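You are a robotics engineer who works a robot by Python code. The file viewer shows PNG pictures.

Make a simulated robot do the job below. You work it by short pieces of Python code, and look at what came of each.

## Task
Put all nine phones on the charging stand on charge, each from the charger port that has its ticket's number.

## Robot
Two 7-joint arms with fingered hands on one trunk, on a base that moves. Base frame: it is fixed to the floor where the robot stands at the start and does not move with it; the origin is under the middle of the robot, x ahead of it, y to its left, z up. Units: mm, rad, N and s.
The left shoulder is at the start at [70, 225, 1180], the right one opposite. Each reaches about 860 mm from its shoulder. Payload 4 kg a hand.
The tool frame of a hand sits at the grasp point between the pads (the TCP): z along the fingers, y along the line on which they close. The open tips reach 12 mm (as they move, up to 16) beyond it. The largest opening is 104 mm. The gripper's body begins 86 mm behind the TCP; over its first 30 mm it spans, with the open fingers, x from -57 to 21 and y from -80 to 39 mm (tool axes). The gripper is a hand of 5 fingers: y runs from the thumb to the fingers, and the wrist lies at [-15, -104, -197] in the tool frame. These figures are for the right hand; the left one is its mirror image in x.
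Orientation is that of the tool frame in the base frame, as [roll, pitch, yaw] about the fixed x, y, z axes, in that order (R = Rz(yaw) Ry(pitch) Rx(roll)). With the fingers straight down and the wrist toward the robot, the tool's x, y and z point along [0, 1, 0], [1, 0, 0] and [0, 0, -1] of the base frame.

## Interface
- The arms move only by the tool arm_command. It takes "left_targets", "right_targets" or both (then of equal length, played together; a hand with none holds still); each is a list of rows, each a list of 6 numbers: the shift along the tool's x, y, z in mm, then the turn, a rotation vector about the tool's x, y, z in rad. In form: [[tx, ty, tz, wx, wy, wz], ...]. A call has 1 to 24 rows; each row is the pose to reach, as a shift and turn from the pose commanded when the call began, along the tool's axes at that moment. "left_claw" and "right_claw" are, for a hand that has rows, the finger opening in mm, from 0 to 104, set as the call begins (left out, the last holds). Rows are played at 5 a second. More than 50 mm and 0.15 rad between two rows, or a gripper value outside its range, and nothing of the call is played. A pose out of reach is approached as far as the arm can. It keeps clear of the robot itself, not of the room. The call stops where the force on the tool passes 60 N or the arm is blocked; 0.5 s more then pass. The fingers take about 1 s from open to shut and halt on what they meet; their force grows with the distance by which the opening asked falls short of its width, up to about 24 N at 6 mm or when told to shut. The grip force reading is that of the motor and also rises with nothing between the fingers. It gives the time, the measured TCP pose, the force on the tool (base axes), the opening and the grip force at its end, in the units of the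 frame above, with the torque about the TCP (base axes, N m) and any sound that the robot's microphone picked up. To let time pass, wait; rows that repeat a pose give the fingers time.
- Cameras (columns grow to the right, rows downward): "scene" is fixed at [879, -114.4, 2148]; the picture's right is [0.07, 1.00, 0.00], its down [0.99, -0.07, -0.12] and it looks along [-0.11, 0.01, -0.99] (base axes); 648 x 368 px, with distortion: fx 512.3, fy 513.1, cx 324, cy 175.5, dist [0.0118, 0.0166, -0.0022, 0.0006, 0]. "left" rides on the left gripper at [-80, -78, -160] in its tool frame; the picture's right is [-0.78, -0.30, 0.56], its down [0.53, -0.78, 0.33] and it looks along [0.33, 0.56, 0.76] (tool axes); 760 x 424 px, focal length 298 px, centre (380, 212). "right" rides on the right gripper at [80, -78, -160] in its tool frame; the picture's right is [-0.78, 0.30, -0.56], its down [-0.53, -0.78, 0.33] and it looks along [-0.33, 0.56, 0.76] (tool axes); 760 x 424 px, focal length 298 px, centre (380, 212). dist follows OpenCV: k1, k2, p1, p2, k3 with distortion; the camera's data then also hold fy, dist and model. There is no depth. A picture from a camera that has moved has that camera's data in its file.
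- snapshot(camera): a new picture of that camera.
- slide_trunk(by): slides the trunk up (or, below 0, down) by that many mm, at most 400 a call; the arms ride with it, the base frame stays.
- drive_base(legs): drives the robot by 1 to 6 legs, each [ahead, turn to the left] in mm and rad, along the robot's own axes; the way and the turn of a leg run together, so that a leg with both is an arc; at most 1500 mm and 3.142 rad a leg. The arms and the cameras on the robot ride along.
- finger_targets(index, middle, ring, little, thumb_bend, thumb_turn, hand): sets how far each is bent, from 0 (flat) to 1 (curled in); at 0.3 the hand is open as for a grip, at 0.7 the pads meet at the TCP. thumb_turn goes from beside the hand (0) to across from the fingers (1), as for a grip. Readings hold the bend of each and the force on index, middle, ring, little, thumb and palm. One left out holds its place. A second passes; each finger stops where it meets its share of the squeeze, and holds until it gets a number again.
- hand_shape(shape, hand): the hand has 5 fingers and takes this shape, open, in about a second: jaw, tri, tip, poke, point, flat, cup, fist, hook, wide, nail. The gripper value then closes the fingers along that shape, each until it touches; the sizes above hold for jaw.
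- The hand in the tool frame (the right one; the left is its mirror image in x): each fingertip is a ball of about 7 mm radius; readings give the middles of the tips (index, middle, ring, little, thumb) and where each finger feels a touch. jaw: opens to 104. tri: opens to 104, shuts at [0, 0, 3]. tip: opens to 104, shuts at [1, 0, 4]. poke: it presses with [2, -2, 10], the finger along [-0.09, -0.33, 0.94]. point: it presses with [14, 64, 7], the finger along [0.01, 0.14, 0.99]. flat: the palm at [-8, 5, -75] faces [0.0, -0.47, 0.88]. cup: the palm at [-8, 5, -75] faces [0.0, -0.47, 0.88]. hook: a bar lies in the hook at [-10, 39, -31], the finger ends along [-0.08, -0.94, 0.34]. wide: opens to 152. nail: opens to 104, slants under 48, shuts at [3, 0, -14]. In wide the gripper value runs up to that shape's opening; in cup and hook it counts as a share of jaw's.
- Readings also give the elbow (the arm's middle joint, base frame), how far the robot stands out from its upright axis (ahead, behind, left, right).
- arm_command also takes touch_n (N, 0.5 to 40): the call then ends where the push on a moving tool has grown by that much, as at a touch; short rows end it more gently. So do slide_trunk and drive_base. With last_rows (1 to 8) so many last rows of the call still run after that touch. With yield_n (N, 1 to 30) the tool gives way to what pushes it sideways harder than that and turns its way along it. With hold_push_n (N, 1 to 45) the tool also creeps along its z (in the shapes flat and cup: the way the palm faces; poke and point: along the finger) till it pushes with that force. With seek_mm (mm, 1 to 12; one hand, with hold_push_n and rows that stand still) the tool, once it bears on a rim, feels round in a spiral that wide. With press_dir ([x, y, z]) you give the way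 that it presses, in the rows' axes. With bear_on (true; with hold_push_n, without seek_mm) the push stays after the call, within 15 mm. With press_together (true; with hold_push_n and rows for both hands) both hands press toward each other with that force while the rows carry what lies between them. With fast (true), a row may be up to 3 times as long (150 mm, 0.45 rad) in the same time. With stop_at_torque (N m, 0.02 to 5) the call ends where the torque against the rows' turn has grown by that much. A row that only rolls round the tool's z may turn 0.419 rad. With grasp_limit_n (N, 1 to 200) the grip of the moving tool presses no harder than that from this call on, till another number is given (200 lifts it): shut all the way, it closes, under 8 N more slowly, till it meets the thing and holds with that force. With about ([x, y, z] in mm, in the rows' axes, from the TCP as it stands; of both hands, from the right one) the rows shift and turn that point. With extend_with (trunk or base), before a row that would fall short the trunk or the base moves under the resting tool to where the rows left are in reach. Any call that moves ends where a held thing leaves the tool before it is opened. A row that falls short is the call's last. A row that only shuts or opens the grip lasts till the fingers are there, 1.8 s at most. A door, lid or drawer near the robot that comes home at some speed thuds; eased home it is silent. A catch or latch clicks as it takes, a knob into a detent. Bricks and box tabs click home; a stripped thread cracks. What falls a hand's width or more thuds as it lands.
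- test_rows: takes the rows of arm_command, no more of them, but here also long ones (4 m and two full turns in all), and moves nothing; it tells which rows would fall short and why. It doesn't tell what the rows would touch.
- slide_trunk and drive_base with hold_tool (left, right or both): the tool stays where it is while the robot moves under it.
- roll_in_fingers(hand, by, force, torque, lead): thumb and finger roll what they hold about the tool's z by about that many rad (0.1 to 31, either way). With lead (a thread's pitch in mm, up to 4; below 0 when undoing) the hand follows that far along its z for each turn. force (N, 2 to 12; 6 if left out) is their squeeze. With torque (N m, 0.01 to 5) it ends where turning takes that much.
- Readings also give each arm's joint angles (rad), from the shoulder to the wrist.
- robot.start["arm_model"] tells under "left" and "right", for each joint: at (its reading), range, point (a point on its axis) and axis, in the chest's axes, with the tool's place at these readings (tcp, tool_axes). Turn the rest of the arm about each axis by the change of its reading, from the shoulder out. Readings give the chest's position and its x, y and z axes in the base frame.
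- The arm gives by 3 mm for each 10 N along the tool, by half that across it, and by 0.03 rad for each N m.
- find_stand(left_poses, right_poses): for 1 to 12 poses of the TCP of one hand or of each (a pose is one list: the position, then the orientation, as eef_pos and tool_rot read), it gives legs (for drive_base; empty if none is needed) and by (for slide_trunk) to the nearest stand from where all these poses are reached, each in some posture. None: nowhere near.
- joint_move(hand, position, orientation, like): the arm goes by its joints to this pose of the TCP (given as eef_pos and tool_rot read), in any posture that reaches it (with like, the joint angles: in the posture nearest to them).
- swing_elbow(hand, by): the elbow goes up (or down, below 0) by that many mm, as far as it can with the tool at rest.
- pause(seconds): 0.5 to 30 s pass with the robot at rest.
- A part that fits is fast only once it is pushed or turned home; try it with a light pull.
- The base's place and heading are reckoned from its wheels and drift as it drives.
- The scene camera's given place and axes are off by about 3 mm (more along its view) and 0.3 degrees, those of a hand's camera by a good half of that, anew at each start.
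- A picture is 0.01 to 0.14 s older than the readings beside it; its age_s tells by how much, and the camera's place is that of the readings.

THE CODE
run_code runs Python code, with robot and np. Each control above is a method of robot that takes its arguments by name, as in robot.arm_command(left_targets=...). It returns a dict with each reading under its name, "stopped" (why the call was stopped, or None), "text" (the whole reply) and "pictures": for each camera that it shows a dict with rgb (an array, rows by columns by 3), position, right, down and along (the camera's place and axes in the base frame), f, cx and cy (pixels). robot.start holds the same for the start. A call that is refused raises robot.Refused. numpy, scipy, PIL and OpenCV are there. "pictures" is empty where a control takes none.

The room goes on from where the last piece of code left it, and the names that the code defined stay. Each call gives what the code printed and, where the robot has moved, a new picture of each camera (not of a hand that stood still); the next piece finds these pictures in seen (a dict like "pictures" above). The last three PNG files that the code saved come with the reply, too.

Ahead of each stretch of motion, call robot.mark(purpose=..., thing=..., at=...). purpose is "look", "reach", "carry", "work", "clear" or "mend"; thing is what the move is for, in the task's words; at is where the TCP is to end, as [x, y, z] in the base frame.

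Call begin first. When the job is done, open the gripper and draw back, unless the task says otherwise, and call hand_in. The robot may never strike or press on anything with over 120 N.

Request:
begin()

```text
The code runs in /workdir/runs/start0.
time: 0.0
left_eef_pos: [528.1, 84.6, 1268.0]
left_tool_rot: [-3.141, 0.001, 1.572]
left_force: [0.1, -0.9, 0.1]
left_wrist_torque: [0.01, -0.02, -0.01]
left_width: 103.8
left_grip_force: 0.1
left_shape: jaw
left_bend: [0.3, 0.3, 0.3, 0.3, 0.3, 0.97]
left_finger forces: [0.0, 0.0, 0.0, 0.1, 0.1, 0.1]
left_fingertips: [[-6.6, 58.0, 2.1], [10.6, 58.9, 3.7], [28.1, 59.5, 0.5], [43.0, 57.1, -18.8], [0.3, -59.2, 2.1]]
left_joint angles: [1.824, 0.386, -0.963, 1.614, 1.19, -2.011, 1.031]
left_elbow: [370.2, 335.4, 1267.9]
right_eef_pos: [406.7, -305.1, 1282.6]
right_tool_rot: [-3.141, 0.001, 1.569]
right_force: [0.6, -0.2, -1.0]
right_wrist_torque: [-0.04, -0.01, 0.02]
right_width: 103.6
right_grip_force: 0.1
right_shape: jaw
right_bend: [0.3, 0.3, 0.3, 0.3, 0.3, 0.97]
right_finger forces: [0.0, 0.0, 0.0, 0.1, 0.1, 0.0]
right_fingertips: [[6.3, 57.9, 3.1], [-11.3, 59.3, 4.3], [-28.2, 59.1, -0.1], [-43.1, 56.9, -19.0], [0.3, -59.7, 2.5]]
right_joint angles: [0.082, 2.15, 0.618, 1.953, -1.129, 1.372, -2.473]
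right_elbow: [72.2, -496.8, 1371.3]
trunk travel left (down, up): [-675.0, 265.0]
robot x, y, heading: [-1.6, 0.1, 0.0]
stands out: [604.0, 270.0, 411.0, 576.0]
chest position: [0.2, -1.4, 1180.3]
chest axes: [[1.0, 0.0, -0.0002], [0.0, 1.0, 0.0001], [0.0002, -0.0001, 1.0]]
at 0 s; pictures: scene, right, left
```

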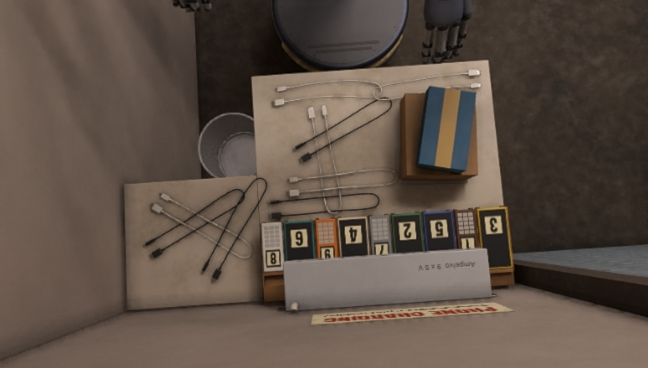

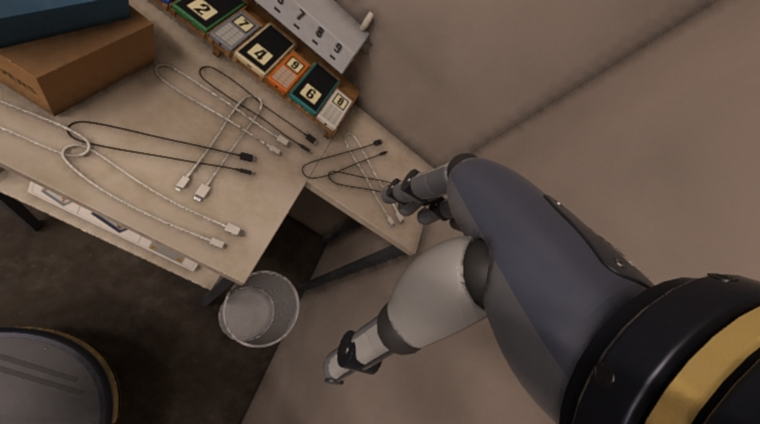

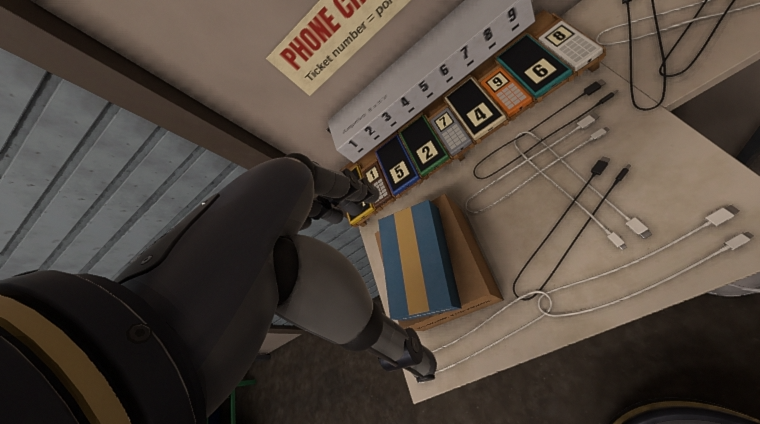

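```python
import cv2, os, json
from PIL import Image
print(robot.start.keys())
P=robot.start['pictures']
for k,v in P.items():
    print(k,{a:(b if a!='rgb' else b.shape) for a,b in v.items()})
def save(img,name,scale=1,crop=None):
    a=img if crop is None else img[crop[1]:crop[3],crop[0]:crop[2]]
    a=cv2.resize(a,None,fx=scale,fy=scale,interpolation=cv2.INTER_CUBIC)
    Image.fromarray(a).save(name)
save(P['scene']['rgb'],'s.png',4,(110,40,530,340))
save(P['left']['rgb'],'l.png',4,(320,0,760,330))
save(P['right']['rgb'],'r.png',4,(0,0,440,300))
print(robot.start['text'])
print(robot.start['arm_model'])
```

```text
dict_keys(['stopped', 'text', 'time', 'left_eef_pos', 'left_tool_rot', 'left_force', 'left_wrist_torque', 'left_width', 'left_grip_force', 'left_shape', 'left_bend', 'left_finger forces', 'left_fingertips', 'left_joint angles', 'left_elbow', 'right_eef_pos', 'right_tool_rot', 'right_force', 'right_wrist_torque', 'right_width', 'right_grip_force', 'right_shape', 'right_bend', 'right_finger forces', 'right_fingertips', 'right_joint angles', 'right_elbow', 'trunk travel left (down, up)', 'robot x, y, heading', 'stands out', 'chest position', 'chest axes', 'pictures', 'arm_model'])
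scene {'position': array([ 879. , -114.4, 2148. ]), 'right': array([0.0728, 0.9973, 0.    ]), 'down': array([ 0.9907, -0.0723, -0.115 ]), 'along': array([-0.1146,  0.0084, -0.9934]), 'f': 512.3, 'cx': 324.0, 'cy': 175.5, 'fy': 513.1, 'dist': array([ 0.0118,  0.0166, -0.0022,  0.0006,  0.    ]), 'model': 'radial', 'age_s': 0.046, 'rgb': (368, 648, 3)}
right {'position': array([ 329.6, -225. , 1442.5]), 'right': array([ 0.2946, -0.7773,  0.5559]), 'down': array([-0.7784, -0.5326, -0.3324]), 'along': array([ 0.5545, -0.3348, -0.7619]), 'f': 298.2, 'cx': 380.0, 'cy': 212.0, 'age_s': 0.026, 'rgb': (424, 760, 3)}
left {'position': array([ 450.4,    6.3, 1429. ]), 'right': array([-0.2955, -0.7764, -0.5568]), 'down': array([-0.7788,  0.5332, -0.3302]), 'along': array([ 0.5532,  0.3361, -0.7622]), 'f': 298.2, 'cx': 380.0, 'cy': 212.0, 'age_s': 0.024, 'rgb': (424, 760, 3)}
time: 0.0
left_eef_pos: [528.1, 84.6, 1268.0]
left_tool_rot: [-3.141, 0.001, 1.572]
left_force: [0.1, -0.9, 0.1]
left_wrist_torque: [0.01, -0.02, -0.01]
left_width: 103.8
left_grip_force: 0.1
left_shape: jaw
left_bend: [0.3, 0.3, 0.3, 0.3, 0.3, 0.97]
left_finger forces: [0.0, 0.0, 0.0, 0.1, 0.1, 0.1]
left_fingertips: [[-6.6, 58.0, 2.1], [10.6, 58.9, 3.7], [28.1, 59.5, 0.5], [43.0, 57.1, -18.8], [0.3, -59.2, 2.1]]
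left_joint angles: [1.824, 0.386, -0.963, 1.614, 1.19, -2.011, 1.031]
left_elbow: [370.2, 335.4, 1267.9]
right_eef_pos: [406.7, -305.1, 1282.6]
right_tool_rot: [-3.141, 0.001, 1.569]
right_force: [0.6, -0.2, -1.0]
right_wrist_torque: [-0.04, -0.01, 0.02]
right_width: 103.6
right_grip_force: 0.1
right_shape: jaw
right_bend: [0.3, 0.3, 0.3, 0.3, 0.3, 0.97]
right_finger forces: [0.0, 0.0, 0.0, 0.1, 0.1, 0.0]
right_fingertips: [[6.3, 57.9, 3.1], [-11.3, 59.3, 4.3], [-28.2, 59.1, -0.1], [-43.1, 56.9, -19.0], [0.3, -59.7, 2.5]]
right_joint angles: [0.082, 2.15, 0.618, 1.953, -1.129, 1.372, -2.473]
right_elbow: [72.2, -496.8, 1371.3]
trunk travel left (down, up): [-675.0, 265.0]
robot x, y, heading: [-1.6, 0.1, 0.0]
stands out: [604.0, 270.0, 411.0, 576.0]
chest position: [0.2, -1.4, 1180.3]
chest axes: [[1.0, 0.0, -0.0002], [0.0, 1.0, 0.0001], [0.0002, -0.0001, 1.0]]
{'left': {'at': [1.82317, 0.38554, -0.96255, 1.61495, 1.19031, -2.0101, 1.03201], 'range': [[-1.15192, 2.96706], [-0.40143, 2.56563], [-2.56563, 2.56563], [0.03491, 2.51327], [-2.86234, 2.86234], [-2.00713, 2.00713], [-3.00197, 3.00197]], 'point': [[69.8, 155.1, 0.1], [69.8, 225.1, 0.1], [158.6, 262.3, 23.0], [369.0, 334.0, 89.0], [398.6, 263.9, 155.7], [423.2, 100.2, 286.3], [456.2, 100.3, 242.4]], 'axis': [[0.0, -1.0, 0.0001], [-0.2498, 0.0001, 0.9683], [-0.8972, -0.3761, -0.2314], [0.4131, -0.5295, -0.7409], [-0.1164, 0.7762, -0.6197], [-0.6852, -0.5144, -0.5157], [-0.6012, -0.0002, 0.7991]], 'slides': [False, False, False, False, False, False, False], 'tcp': [527.5, 85.2, 89.0], 'tool_axes': [[-0.0014, 1.0, -0.0008], [1.0, 0.0014, -0.0007], [-0.0007, -0.0008, -1.0]]}, 'right': {'at': [0.08273, 2.15077, 0.61767, 1.95355, -1.1287, 1.37253, -2.47243], 'range': [[-1.15192, 2.96706], [-0.40143, 2.56563], [-2.56563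, 2.56563], [0.03491, 2.51327], [-2.86234, 2.86234], [-2.00713, 2.00713], [-3.00197, 3.00197]], 'point': [[69.8, -154.9, 0.1], [69.8, -224.9, 0.1], [65.3, -307.7, 54.2], [70.3, -494.6, 191.3], [147.9, -447.5, 236.0], [302.5, -319.6, 300.6], [335.7, -319.7, 256.7]], 'axis': [[0.0, -1.0, 0.0001], [-0.9966, 0.0, -0.0828], [-0.0454, -0.8365, 0.5461], [-0.6337, 0.4467, 0.6316], [0.7334, 0.6068, 0.3066], [-0.4937, 0.7853, -0.3735], [0.6027, -0.0007, -0.798]], 'slides': [False, False, False, False, False, False, False], 'tcp': [407.2, -304.7, 103.5], 'tool_axes': [[0.0018, 1.0, 0.0005], [1.0, -0.0018, 0.0011], [0.0011, 0.0005, -1.0]]}}
at 0 s; pictures: s.png, l.png, r.png
```

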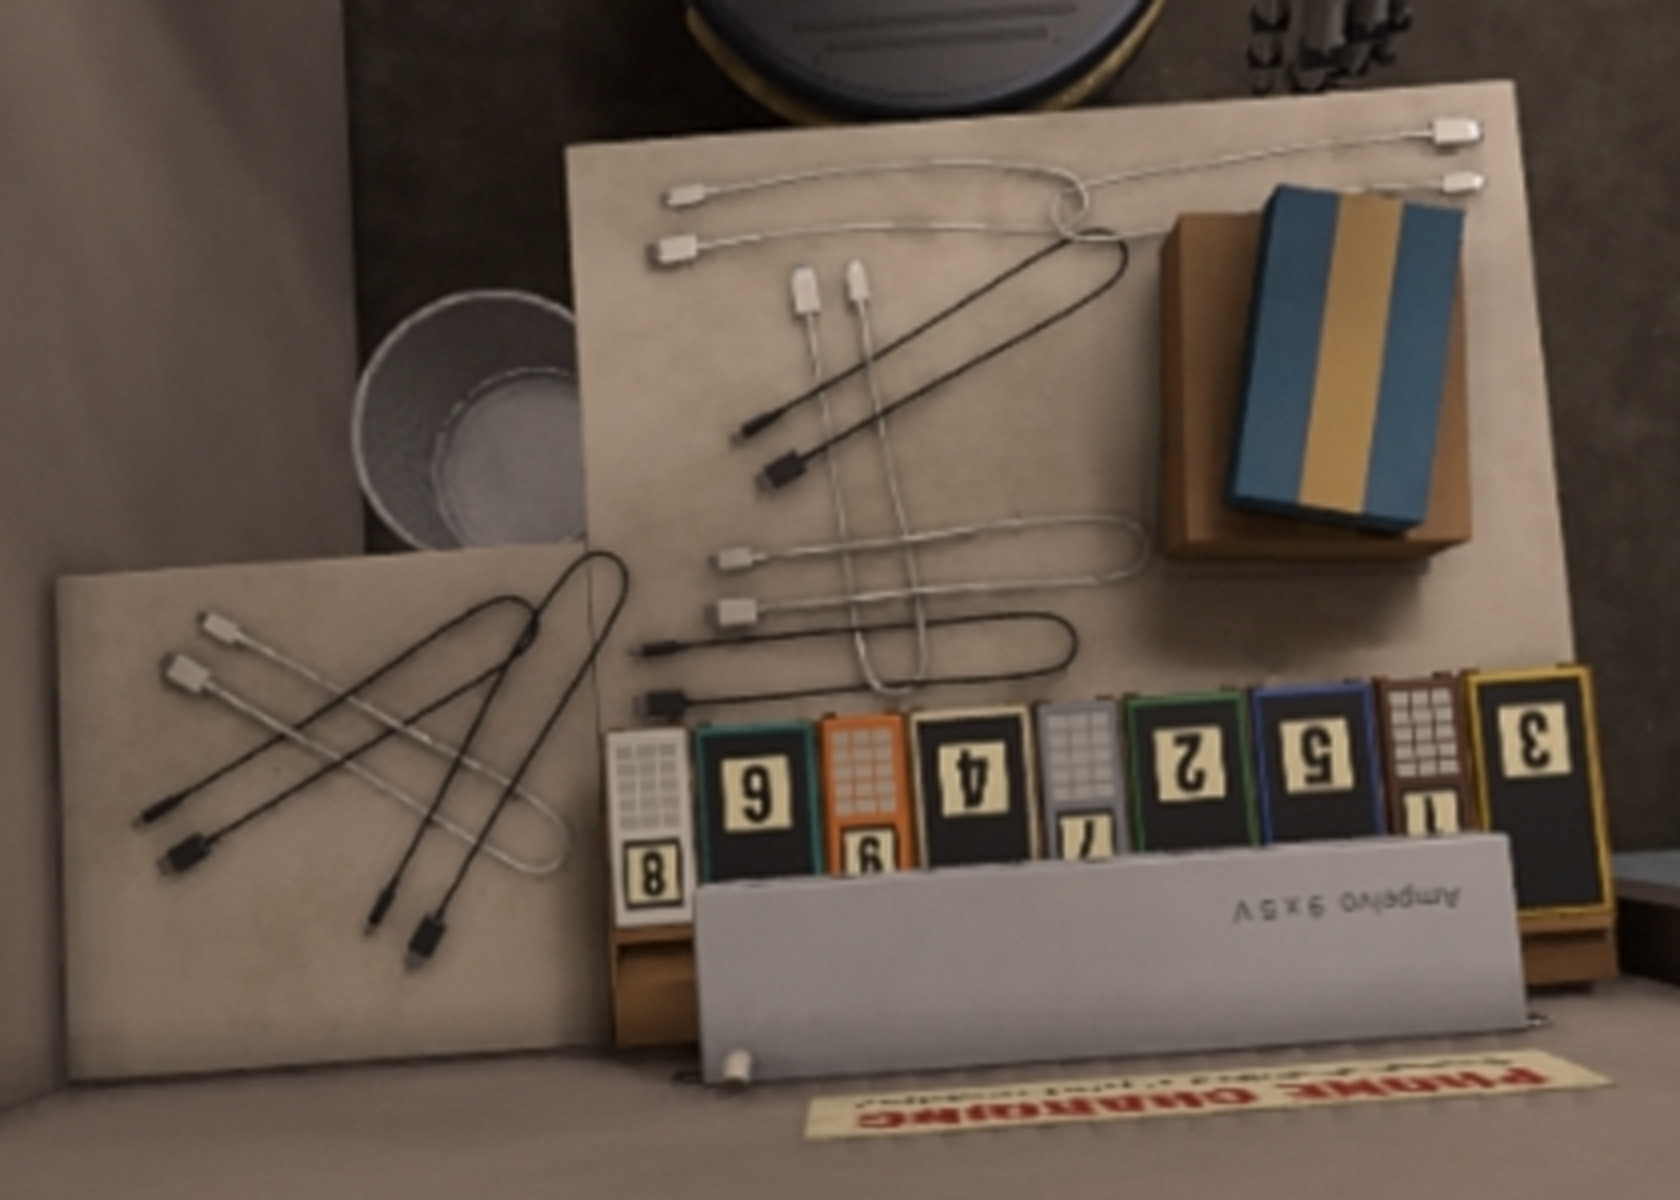

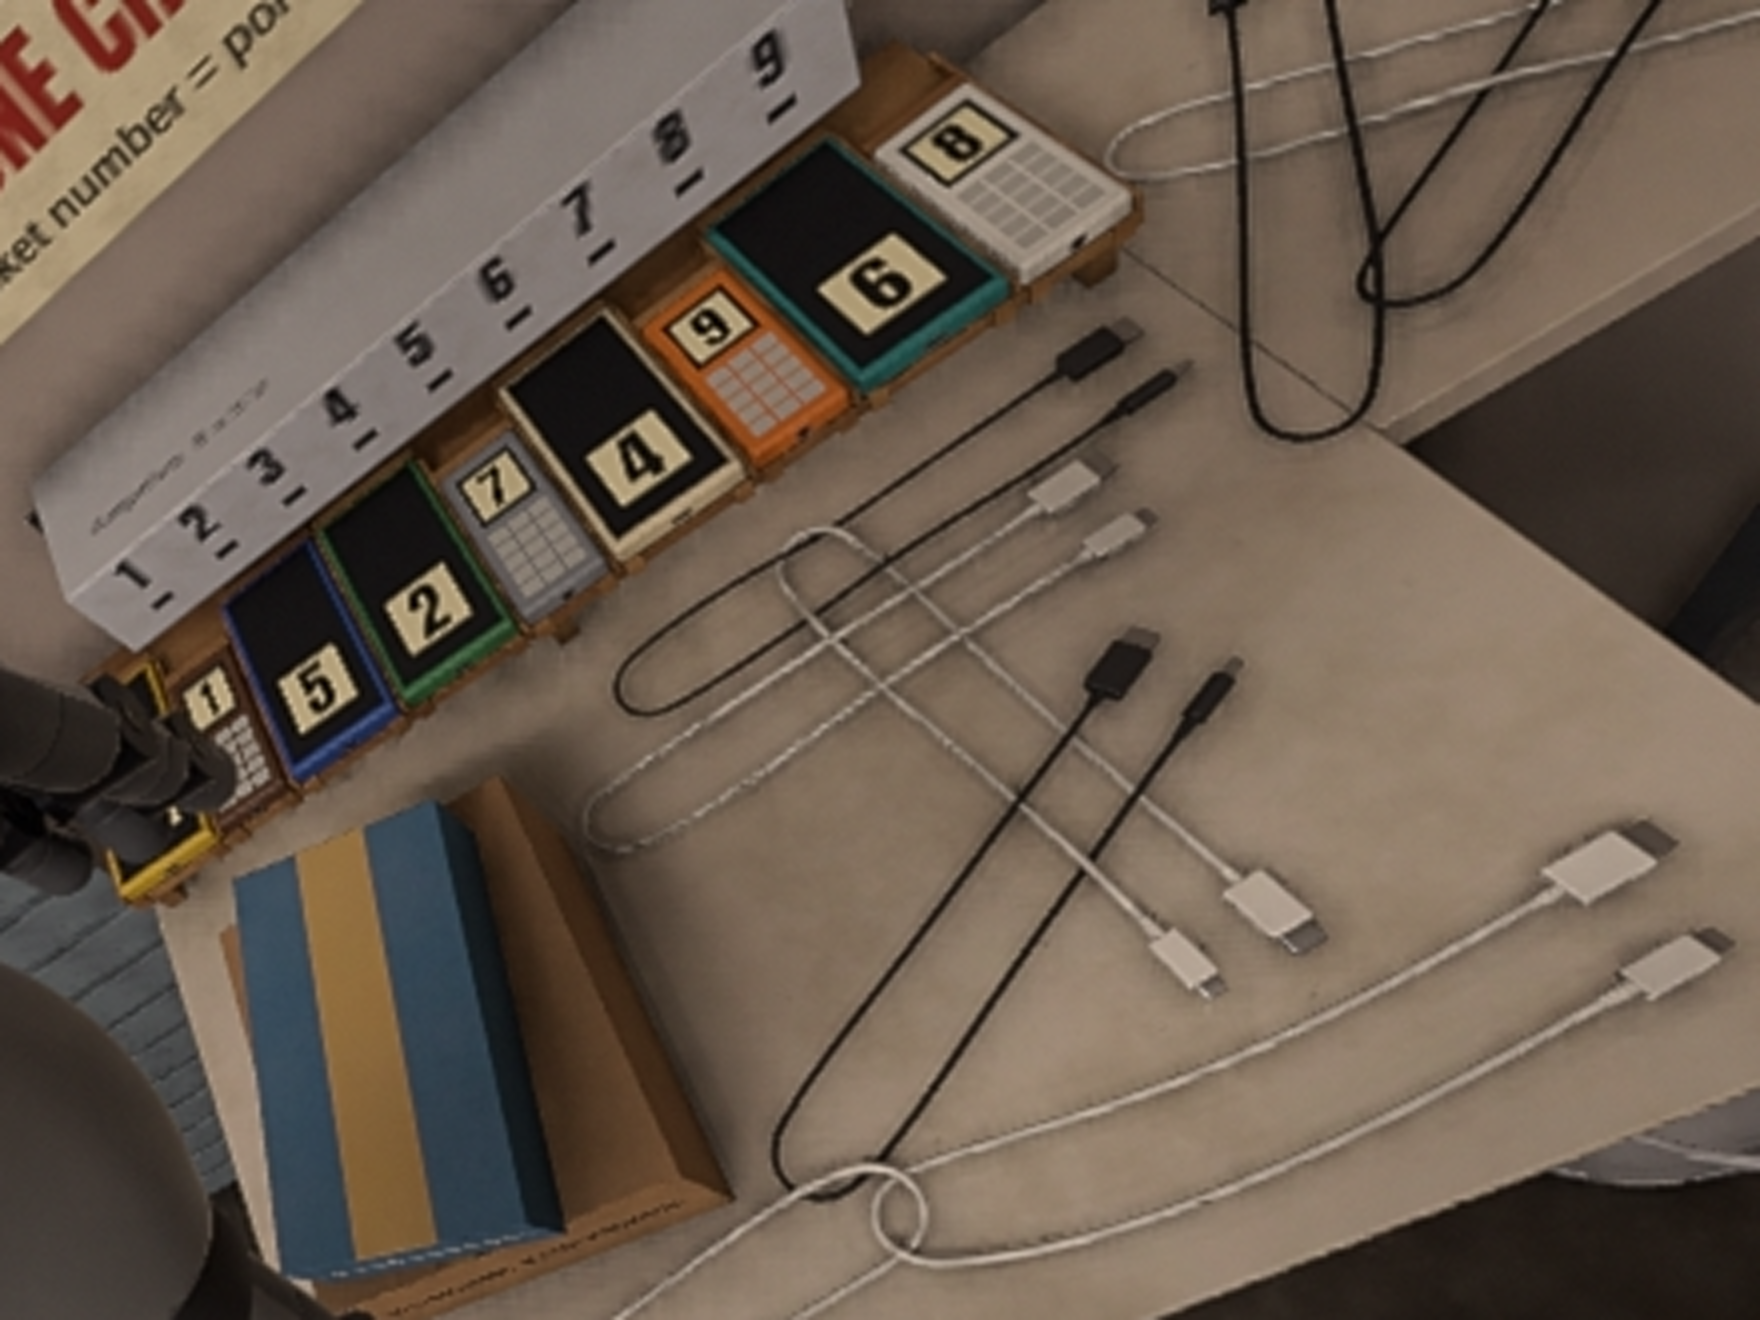

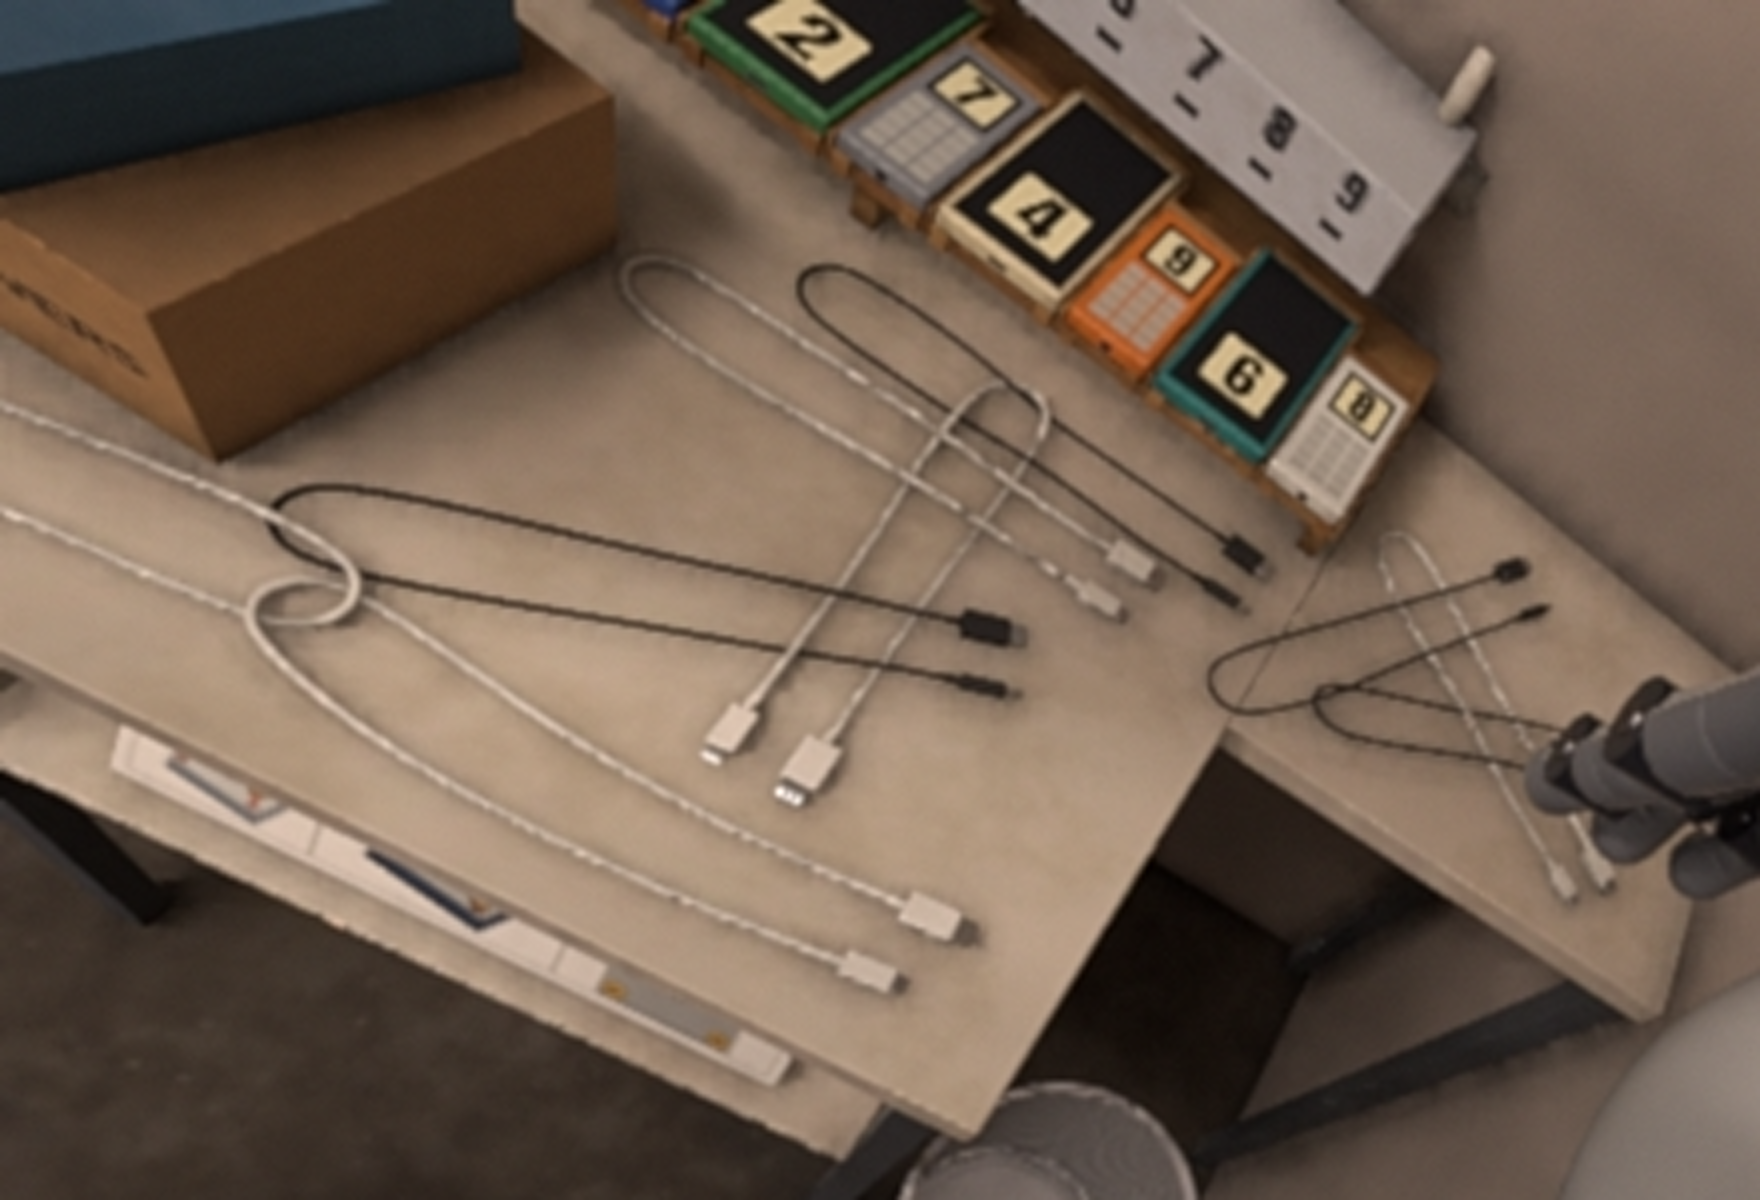

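```python
from scipy.spatial.transform import Rotation as Rot
from scipy.optimize import least_squares
np.set_printoptions(precision=2,suppress=True,linewidth=160)
def camR(c): return np.array([c['right'],c['down'],c['along']],float)
def ray(c,uv):
    uv=np.array(uv,float)
    if 'dist' in c and c.get('dist') is not None:
        K=np.array([[c['f'],0,c['cx']],[0,c.get('fy',c['f']),c['cy']],[0,0,1]])
        n=cv2.undistortPoints(uv.reshape(1,1,2),K,np.array(c['dist'])).ravel()
    else: n=(uv-[c['cx'],c['cy']])/c['f']
    d=camR(c).T@np.array([n[0],n[1],1.]); return np.array(c['position'],float),d/np.linalg.norm(d)
def proj(c,X):
    X=np.atleast_2d(np.array(X,float)); Y=(X-c['position'])@camR(c).T
    if 'dist' in c and c.get('dist') is not None:
        K=np.array([[c['f'],0,c['cx']],[0,c.get('fy',c['f']),c['cy']],[0,0,1]])
        u=cv2.projectPoints(Y,np.zeros(3),np.zeros(3),K,np.array(c['dist']))[0].reshape(-1,2)
    else: u=Y[:,:2]/Y[:,2:]*c['f']+[c['cx'],c['cy']]
    return u if len(u)>1 else u[0]
def onz(c,uv,z):
    o,d=ray(c,uv); return o+d*(z-o[2])/d[2]
def tri(obs):
    A=np.zeros((3,3));b=np.zeros(3)
    for c,uv in obs:
        o,d=ray(c,uv);M=np.eye(3)-np.outer(d,d);A+=M;b+=M@o
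    X=np.linalg.solve(A,b)
    return X,[np.round(proj(c,X)-np.array(uv),1).tolist() for c,uv in obs]
S,L,R=P['scene'],P['left'],P['right']
# zoomed px -> px
def z(u,v,x0,y0,s=4): return ((u+.5)/s-.5+x0,(v+.5)/s-.5+y0)
s_=lambda u,v:(S,z(u,v,110,40)); l_=lambda u,v:(L,z(u,v,320,0)); r_=lambda u,v:(R,z(u,v,0,0))
pts={'tabcorner':[s_(566,147),r_(968,1128)],
'w1A':[s_(676,248),l_(1600,866),r_(930,916)],
'w1C':[s_(686,194),l_(1670,965),r_(868,972)],
'w2A':[s_(805,291),l_(1268,903),r_(808,764)],
'w2C':[s_(857,281),l_(1183,957),r_(733,727)],
'b1A':[s_(786,468),l_(1118,670),r_(986,626)],
't6':[s_(758,792),l_(882,284),r_(1243,377)],
't4':[s_(972,778),l_(638,458),r_(1040,217)],
't2':[s_(1190,762),l_(428,610),r_(808,36)],
't8':[s_(653,873),l_(960,144),r_(1362,405)],
'p9':[l_(782,106),r_(1331,228)],'p8':[l_(689,184),r_(1261,168)],'p7':[l_(601,254),r_(1187,105)],'p6':[l_(518,320),r_(1110,40)],
'chg_tl':[s_(696,884),l_(845,-10)],
'ph8port':[l_(1078,243),r_(1302,496)],'ph9port':[l_(803,435),r_(1105,346)],'ph4port':[l_(682,518),r_(997,264)],'ph7port':[l_(568,595),r_(881,174)],
'box':[s_(1162,556),l_(500,778),r_(613,97)],
'blue':[s_(1230,497),l_(440,800)],
}
for k,v in pts.items(): print(k,*tri(v))
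```

```text
tabcorner [ 456.85 -276.03  850.09] [[-0.8, 0.1], [-1.1, -0.4]]
w1A [ 532.04 -210.55  861.82] [[-1.8, 0.2], [-0.5, 1.8], [-0.9, -1.6]]
w1C [ 496.85 -202.45  860.59] [[-2.0, 0.2], [-0.6, 2.0], [-1.2, -1.7]]
w2A [ 566.97 -130.44  862.13] [[-2.0, 0.5], [-0.3, 2.2], [-1.0, -1.8]]
w2C [563.45 -97.11 862.43] [[-2.1, 0.7], [-0.3, 1.6], [-1.9, -1.7]]
b1A [ 679.26 -151.13  859.9 ] [[-2.3, 0.3], [-0.8, 1.2], [-1.5, -1.5]]
t6 [ 881.45 -180.47  916.06] [[-2.6, 0.3], [-0.5, 1.4], [-1.3, -1.8]]
t4 [883.12 -51.16 915.69] [[-2.1, 0.5], [-0.3, 1.2], [-1.1, -1.7]]
t2 [883.83  79.11 915.08] [[-2.3, 0.8], [-0.5, 1.2], [-1.5, -1.9]]
t8 [ 923.95 -245.08  917.17] [[-2.4, 0.0], [-0.9, 1.0], [-1.1, -1.2]]
p9 [ 936.83 -180.81  993.03] [[0.1, 0.6], [0.4, -0.3]]
p8 [ 938.44 -134.33  990.99] [[0.0, 0.0], [0.1, -0.0]]
p7 [939.32 -87.76 990.34] [[0.0, 0.0], [0.1, -0.0]]
p6 [941.14 -41.29 988.8 ] [[0.0, 0.1], [0.1, -0.0]]
chg_tl [ 926.53 -207.92 1032.05] [[-1.3, -0.4], [-2.0, 1.2]]
ph8port [ 845.55 -249.18  903.21] [[0.1, 0.5], [0.3, -0.2]]
ph9port [ 847.05 -118.03  901.79] [[0.0, 0.1], [0.1, -0.1]]
ph4port [847.31 -53.   902.05] [[0.1, 0.2], [0.2, -0.1]]
ph7port [847.68  12.53 903.21] [[0.0, 0.2], [0.2, -0.1]]
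box [758.27  81.57 933.54] [[2.2, -0.7], [1.2, -0.9], [1.9, 1.2]]
blue [733.91 106.96 984.79] [[-1.3, 0.2], [-1.5, 0.9]]
at 0 s; pictures: none, as the robot has not moved
```

```python
import time
def topview(c,xr,yr,zz,res=0.5,grid=50):
    xs=np.arange(xr[1],xr[0],-res); ys=np.arange(yr[1],yr[0],-res)
    Xg,Yg=np.meshgrid(xs,ys,indexing='ij')
    u=proj(c,np.stack([Xg.ravel(),Yg.ravel(),np.full(Xg.size,zz)],1)).reshape(*Xg.shape,2).astype(np.float32)
    im=cv2.remap(c['rgb'],u[...,0],u[...,1],cv2.INTER_CUBIC).copy()
    if grid:
        for x in range(int(np.ceil(xr[0]/grid))*grid,int(xr[1])+1,grid):
            r=int((xr[1]-x)/res); cv2.line(im,(0,r),(8,r),(0,255,255),1); cv2.putText(im,str(x),(10,r+4),0,0.4,(0,255,255),1)
            for y in range(int(np.ceil(yr[0]/grid))*grid,int(yr[1])+1,grid):
                cv2.drawMarker(im,(int((yr[1]-y)/res),r),(0,255,255),cv2.MARKER_CROSS,5,1)
        for y in range(int(np.ceil(yr[0]/grid))*grid,int(yr[1])+1,grid):
            q=int((yr[1]-y)/res); cv2.putText(im,str(y),(q-14,12),0,0.4,(0,255,255),1)
    return im
Image.fromarray(topview(S,(420,1080),(-660,380),860,0.7)).save('s.png')
Image.fromarray(topview(L,(450,870),(-300,130),860,0.35)).save('l.png')
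for nm,uv in {'sideback':(70,1082),'side_near_r':(57,578),'tab_l':(1512,82),'side_near':(585,543)}.items(): print(nm,onz(*s_(*uv),856))
for nm,uv in {'chg_bl':(1527,1025),'chg_br':(703,1083),'chg_fl':(1508,834),'chg_fr':(696,884)}.items(): print(nm,onz(*s_(*uv),1032))
print(tri([s_(1232,497),l_(440,800),r_(520,-10)]))
print(tri([s_(1178,215),l_(680,1172),r_(150,313)]))
print(tri([s_(1160,240),l_(735,1198),r_(217,460)]))
```

```text
sideback [1027.22 -610.85  856.  ]
side_near_r [ 715.4  -610.08  856.  ]
tab_l [460.97 342.09 856.  ]
side_near [ 717.09 -275.95  856.  ]
chg_bl [1033.78  231.9  1032.  ]
chg_br [1032.24 -208.03 1032.  ]
chg_fl [ 932.89  232.91 1032.  ]
chg_fr [ 927.67 -205.06 1032.  ]
(array([735.3 , 106.73, 980.55]), [[-2.2, 1.1], [-0.7, 1.0], [-2.6, -2.1]])
(array([557.22,  98.75, 939.66]), [[-1.8, 1.1], [-0.7, 1.6], [-2.3, -1.6]])
(array([553.53,  97.36, 862.44]), [[-2.5, 1.7], [-0.4, 2.0], [-3.9, -2.3]])
at 0 s; pictures: s.png, l.png
```

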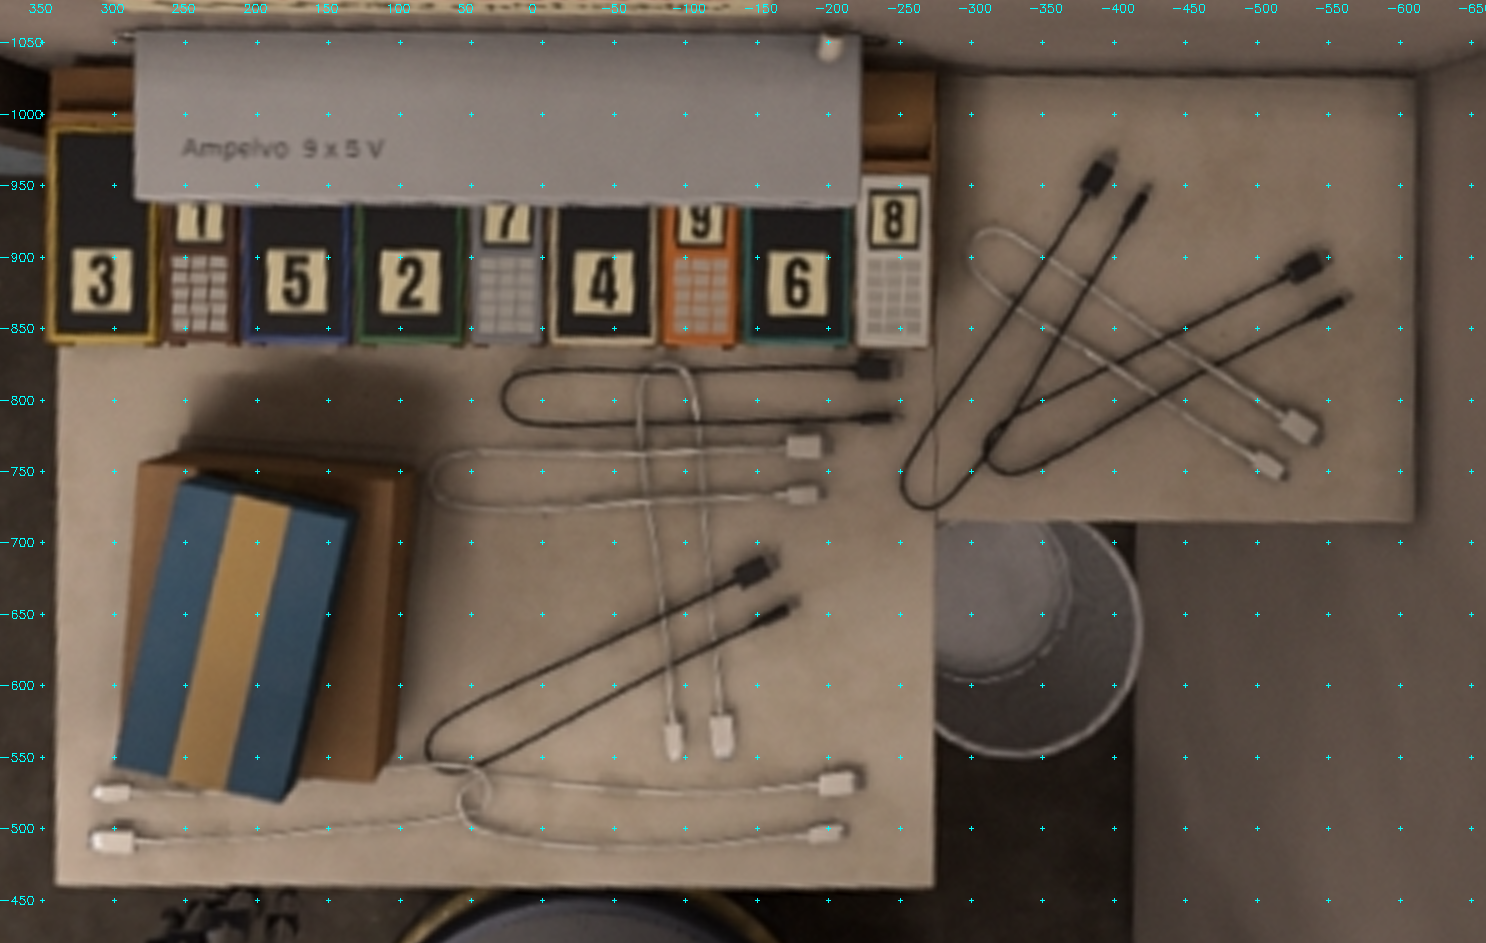

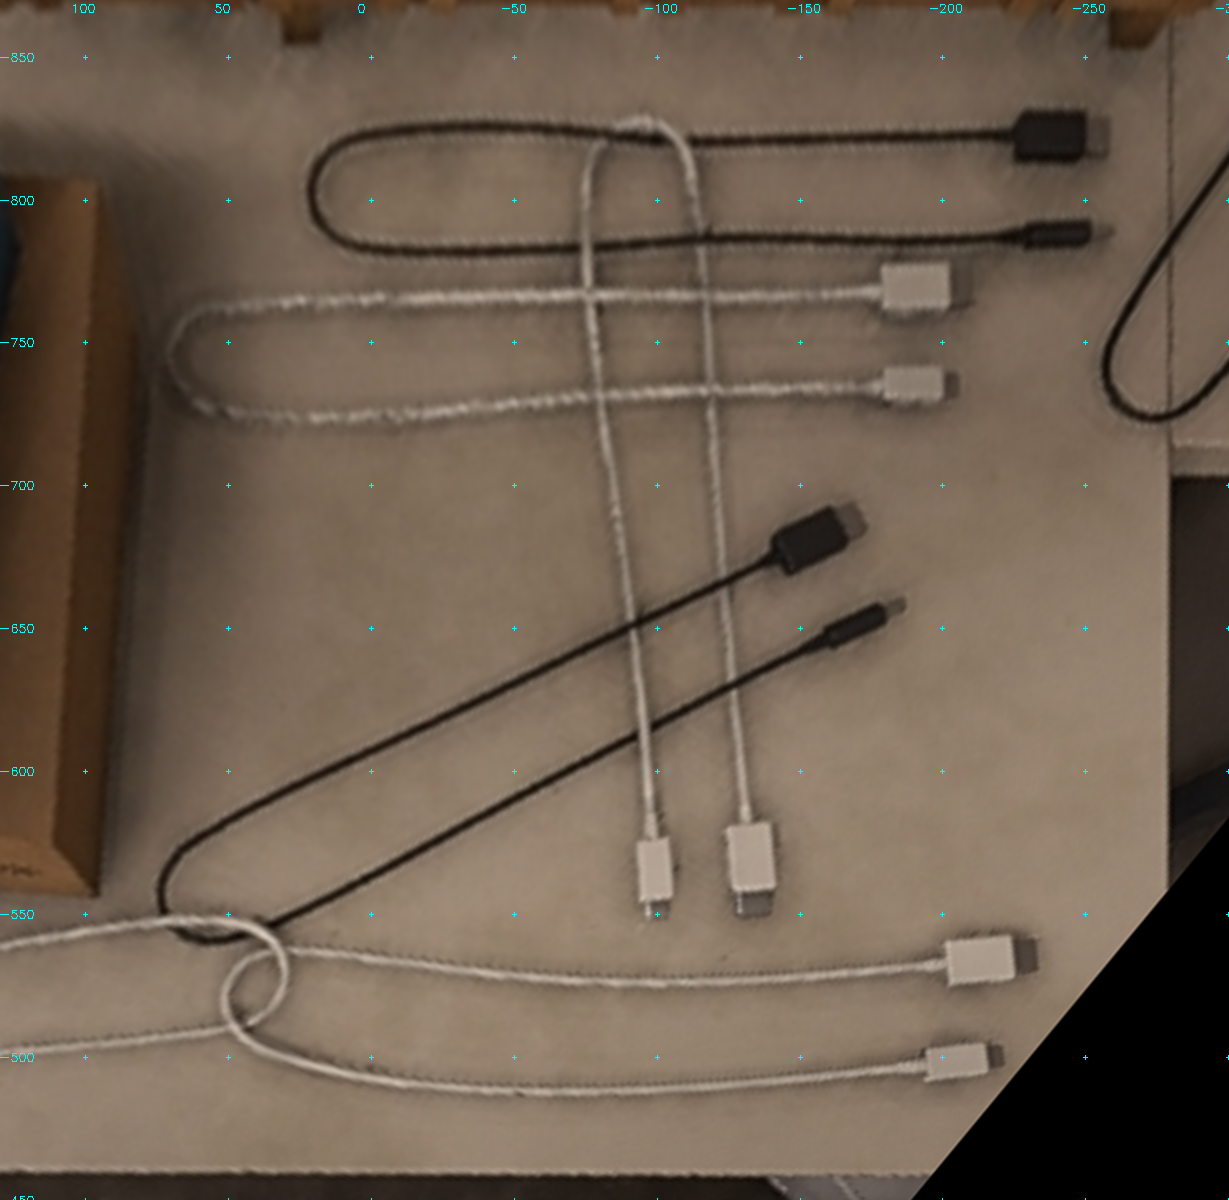

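```python
AM=robot.start['arm_model']
def fk(hand,q):
    m=AM[hand]; Rm=np.eye(3); t=np.zeros(3); pts=[]
    for i in range(7):
        p=np.array(m['point'][i]); a=np.array(m['axis'][i]); a=a/np.linalg.norm(a)
        pts.append(Rm@p+t)
        Ri=Rot.from_rotvec(a*(q[i]-m['at'][i])).as_matrix()
        t=Rm@(p-Ri@p)+t; Rm=Rm@Ri
    return Rm@np.array(m['tcp'])+t, Rm@np.array(m['tool_axes']).T, np.array(pts)
def toolR(dirdeg,tilt,hand='right'):
    # plug points along azimuth dirdeg (little-finger side); tilt: fingers lean toward the plug tip
    a=np.radians(dirdeg); d=np.array([np.cos(a),np.sin(a),0]); t=np.radians(tilt)
    zz=np.array([0,0,-1.])*np.cos(t)+d*np.sin(t)
    f=d*np.cos(t)+np.array([0,0,1.])*np.sin(t)
    xx=-f if hand=='right' else f
    return np.stack([xx,np.cross(zz,xx),zz],1)
def rpy(Rm): return Rot.from_matrix(Rm).as_euler('xyz').tolist()
def Rz(a): return Rot.from_euler('z',a).as_matrix()
def ik(hand,p,Rm,base,cz,q0,wq=0.3):
    C=Rz(base[2]); c=np.array([base[0],base[1],cz]); pl=C.T@(np.array(p)-c); Rl=C.T@Rm
    rg=np.array(AM[hand]['range']); q0=np.clip(q0,rg[:,0]+.05,rg[:,1]-.05)
    def f(q):
        a,b,_=fk(hand,q); return np.r_[a-pl,200*Rot.from_matrix(b@Rl.T).as_rotvec(),wq*(q-q0)]
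    r=least_squares(f,q0,bounds=(rg[:,0]+.03,rg[:,1]-.03))
    _,_,pts=fk(hand,r.x)
    return r.x,np.linalg.norm(r.fun[:6]),pts@C.T+c
q0=np.array(robot.start['right_joint angles'])
T={'B1b':((788,-240,855),-90),'W1C':((735,-190,855),-90),'W2':((570,-132,855),180),'W3':((499,-205,855),-90),'B3':((957,-388,855),-33),'B4':((865,-550,855),-63),'W5':((782,-528,855),-125),
'ph8':((835,-249,902),0),'ph7':((835,12,902),0),'ph3':((835,287,902),0),'p9':((925,-181,991),0),'p1':((925,191,991),0)}
for base,cz in [((150,0,0),1180),((150,30,0.35),1230),((150,30,0.5),1280)]:
    print(base,cz)
    for k,(p,d) in T.items():
        q,e,pts=ik('right',p,toolR(d,20),base,cz,q0)
        print(' ',k,round(e,1),q,'elb',pts[3].round(),'wr',pts[5].round())
print(fk('right',np.zeros(7))[2])
```

```text
(150, 0, 0) 1180
  B1b 58.5 [-1.12  2.54  0.57  1.76 -2.3   0.7  -1.66] elb [ 477. -404. 1285.] wr [ 647. -246. 1079.]
  W1C 60.9 [-1.12  2.54  0.63  1.93 -2.34  0.83 -1.56] elb [ 477. -403. 1286.] wr [ 605. -208. 1082.]
  W2 107.2 [-1.12  2.54  0.81  2.07 -1.38  1.31 -0.42] elb [ 478. -401. 1289.] wr [ 571. -160. 1117.]
  W3 38.4 [-1.12  2.54  0.54  2.48 -2.46  1.24 -1.16] elb [ 477. -404. 1285.] wr [ 435. -185. 1069.]
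  B3 124.5 [-1.12  2.54  0.27  1.22 -2.5  -0.25 -2.26] elb [ 475. -409. 1282.] wr [ 725. -418. 1098.]
  B4 69.5 [-1.12  2.49 -0.    1.15 -2.14 -0.2  -2.21] elb [ 464. -426. 1276.] wr [ 687. -514. 1078.]
  W5 29.4 [-1.12  2.54  0.14  1.32 -1.8   0.58 -1.71] elb [ 474. -411. 1281.] wr [ 695. -432. 1063.]
  ph8 45.2 [-1.12  2.54  0.41  1.34 -2.83 -0.55 -2.34] elb [ 476. -406. 1283.] wr [ 722. -361. 1099.]
  ph7 150.2 [-1.12  2.54  0.74  1.75 -2.83 -0.09 -2.28] elb [ 477. -402. 1288.] wr [ 656. -210. 1121.]
  ph3 345.0 [-1.12  2.54  0.97  1.93 -2.12  0.04 -2.9 ] elb [ 478. -399. 1292.] wr [ 609. -147. 1167.]
  p9 97.3 [-1.12  2.54  0.62  1.28 -2.83 -0.49 -2.3 ] elb [ 477. -403. 1286.] wr [ 747. -327. 1153.]
  p1 286.4 [-1.12  2.54  0.99  1.78 -2.08  0.04 -2.97] elb [ 477. -399. 1292.] wr [ 650. -162. 1189.]
(150, 30, 0.35) 1230
  B1b 0.0 [-1.12  2.34  0.19  1.78 -2.51  0.77 -1.3 ] elb [ 577. -303. 1313.] wr [ 684. -187. 1045.]
  W1C 0.0 [-1.12  2.46  0.19  1.98 -2.54  0.93 -1.09] elb [ 590. -266. 1325.] wr [ 631. -137. 1045.]
  W2 34.1 [-1.12  2.54  0.39  2.04 -1.32  1.18 -0.3 ] elb [ 596. -240. 1333.] wr [ 616.  -64. 1078.]
  W3 34.6 [ 1.43  0.98 -2.54  2.48 -2.83  1.76 -1.02] elb [ 562. -344. 1186.] wr [ 420. -121. 1024.]
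  B3 81.0 [-1.12  2.17 -0.    1.11 -2.36 -0.37 -2.43] elb [ 551. -353. 1293.] wr [ 779. -406. 1088.]
  B4 1.2 [ 1.38  1.16 -2.54  0.51 -2.83 -0.57 -1.76] elb [ 523. -391. 1187.] wr [ 748. -551. 1045.]
  W5 0.0 [ 0.09  1.25 -0.25  1.25 -2.57  1.12 -2.27] elb [ 427. -440. 1124.] wr [ 727. -424. 1045.]
  ph8 0.0 [-1.08  2.32 -0.1   1.24 -2.47 -0.81 -2.65] elb [ 570. -316. 1316.] wr [ 782. -353. 1092.]
  ph7 25.9 [-1.12  2.54  0.36  1.55 -2.58 -0.22 -2.36] elb [ 596. -241. 1333.] wr [ 760. -103. 1108.]
  ph3 195.5 [-1.12  2.54  0.72  1.74 -2.38  0.05 -2.5 ] elb [ 595. -235. 1338.] wr [ 702.    1. 1167.]
  p9 4.1 [-1.12  2.5  -0.    0.94 -2.58 -0.94 -2.27] elb [ 593. -257. 1327.] wr [ 866. -284. 1183.]
  p1 127.6 [-1.12  2.54  0.71  1.55 -1.95  0.05 -2.97] elb [ 595. -235. 1337.] wr [ 755.  -16. 1186.]
(150, 30, 0.5) 1280
  B1b 11.4 [-1.12  2.2  -0.    1.79 -2.72  0.73 -1.08] elb [ 608. -281. 1346.] wr [ 683. -195. 1057.]
  W1C 17.7 [-1.12  2.3  -0.    1.99 -2.72  0.87 -0.92] elb [ 619. -250. 1358.] wr [ 635. -150. 1064.]
  W2 42.8 [-1.12  2.54  0.12  2.07 -1.33  0.9  -0.26] elb [ 631. -175. 1381.] wr [ 620.  -65. 1090.]
  W3 38.1 [ 1.25  1.01 -2.54  2.44 -2.83  1.81 -0.83] elb [ 600. -292. 1206.] wr [ 416. -102. 1044.]
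  B3 16.5 [ 0.99  0.97 -2.16  0.13 -2.83 -0.87 -2.05] elb [ 586. -288. 1160.] wr [ 837. -432. 1048.]
  B4 0.4 [ 0.68  1.16 -1.86  0.13 -2.83 -0.74 -1.81] elb [ 540. -349. 1160.] wr [ 747. -549. 1045.]
  W5 0.0 [-0.45  1.36 -0.05  1.19 -2.45  0.87 -2.04] elb [ 462. -423. 1207.] wr [ 727. -424. 1045.]
  ph8 0.0 [-1.11  2.09 -0.15  1.23 -2.46 -0.78 -2.76] elb [ 591. -314. 1335.] wr [ 782. -353. 1092.]
  ph7 23.8 [-1.12  2.54  0.07  1.57 -1.86 -0.34 -2.97] elb [ 631. -176. 1380.] wr [ 770.  -93. 1115.]
  ph3 164.6 [-1.12  2.54  0.56  1.69 -2.83  0.06 -1.97] elb [ 631. -168. 1385.] wr [ 726.   49. 1184.]
  p9 0.0 [-1.12  2.32 -0.1   1.   -2.5  -0.9  -2.42] elb [ 619. -248. 1359.] wr [ 872. -285. 1181.]
  p1 87.0 [-1.12  2.54  0.5   1.42 -2.83 -0.14 -1.99] elb [ 631. -169. 1384.] wr [ 802.   17. 1204.]
[[  69.8  -154.9     0.1 ]
 [  69.8  -224.9     0.1 ]
 [  69.81 -224.94  -98.91]
 [  89.84 -224.86 -329.89]
 [  69.87 -224.95 -429.08]
 [  69.92 -224.93 -639.88]
 [  69.94 -224.86 -694.92]]
at 0 s; pictures: none, as the robot has not moved
```

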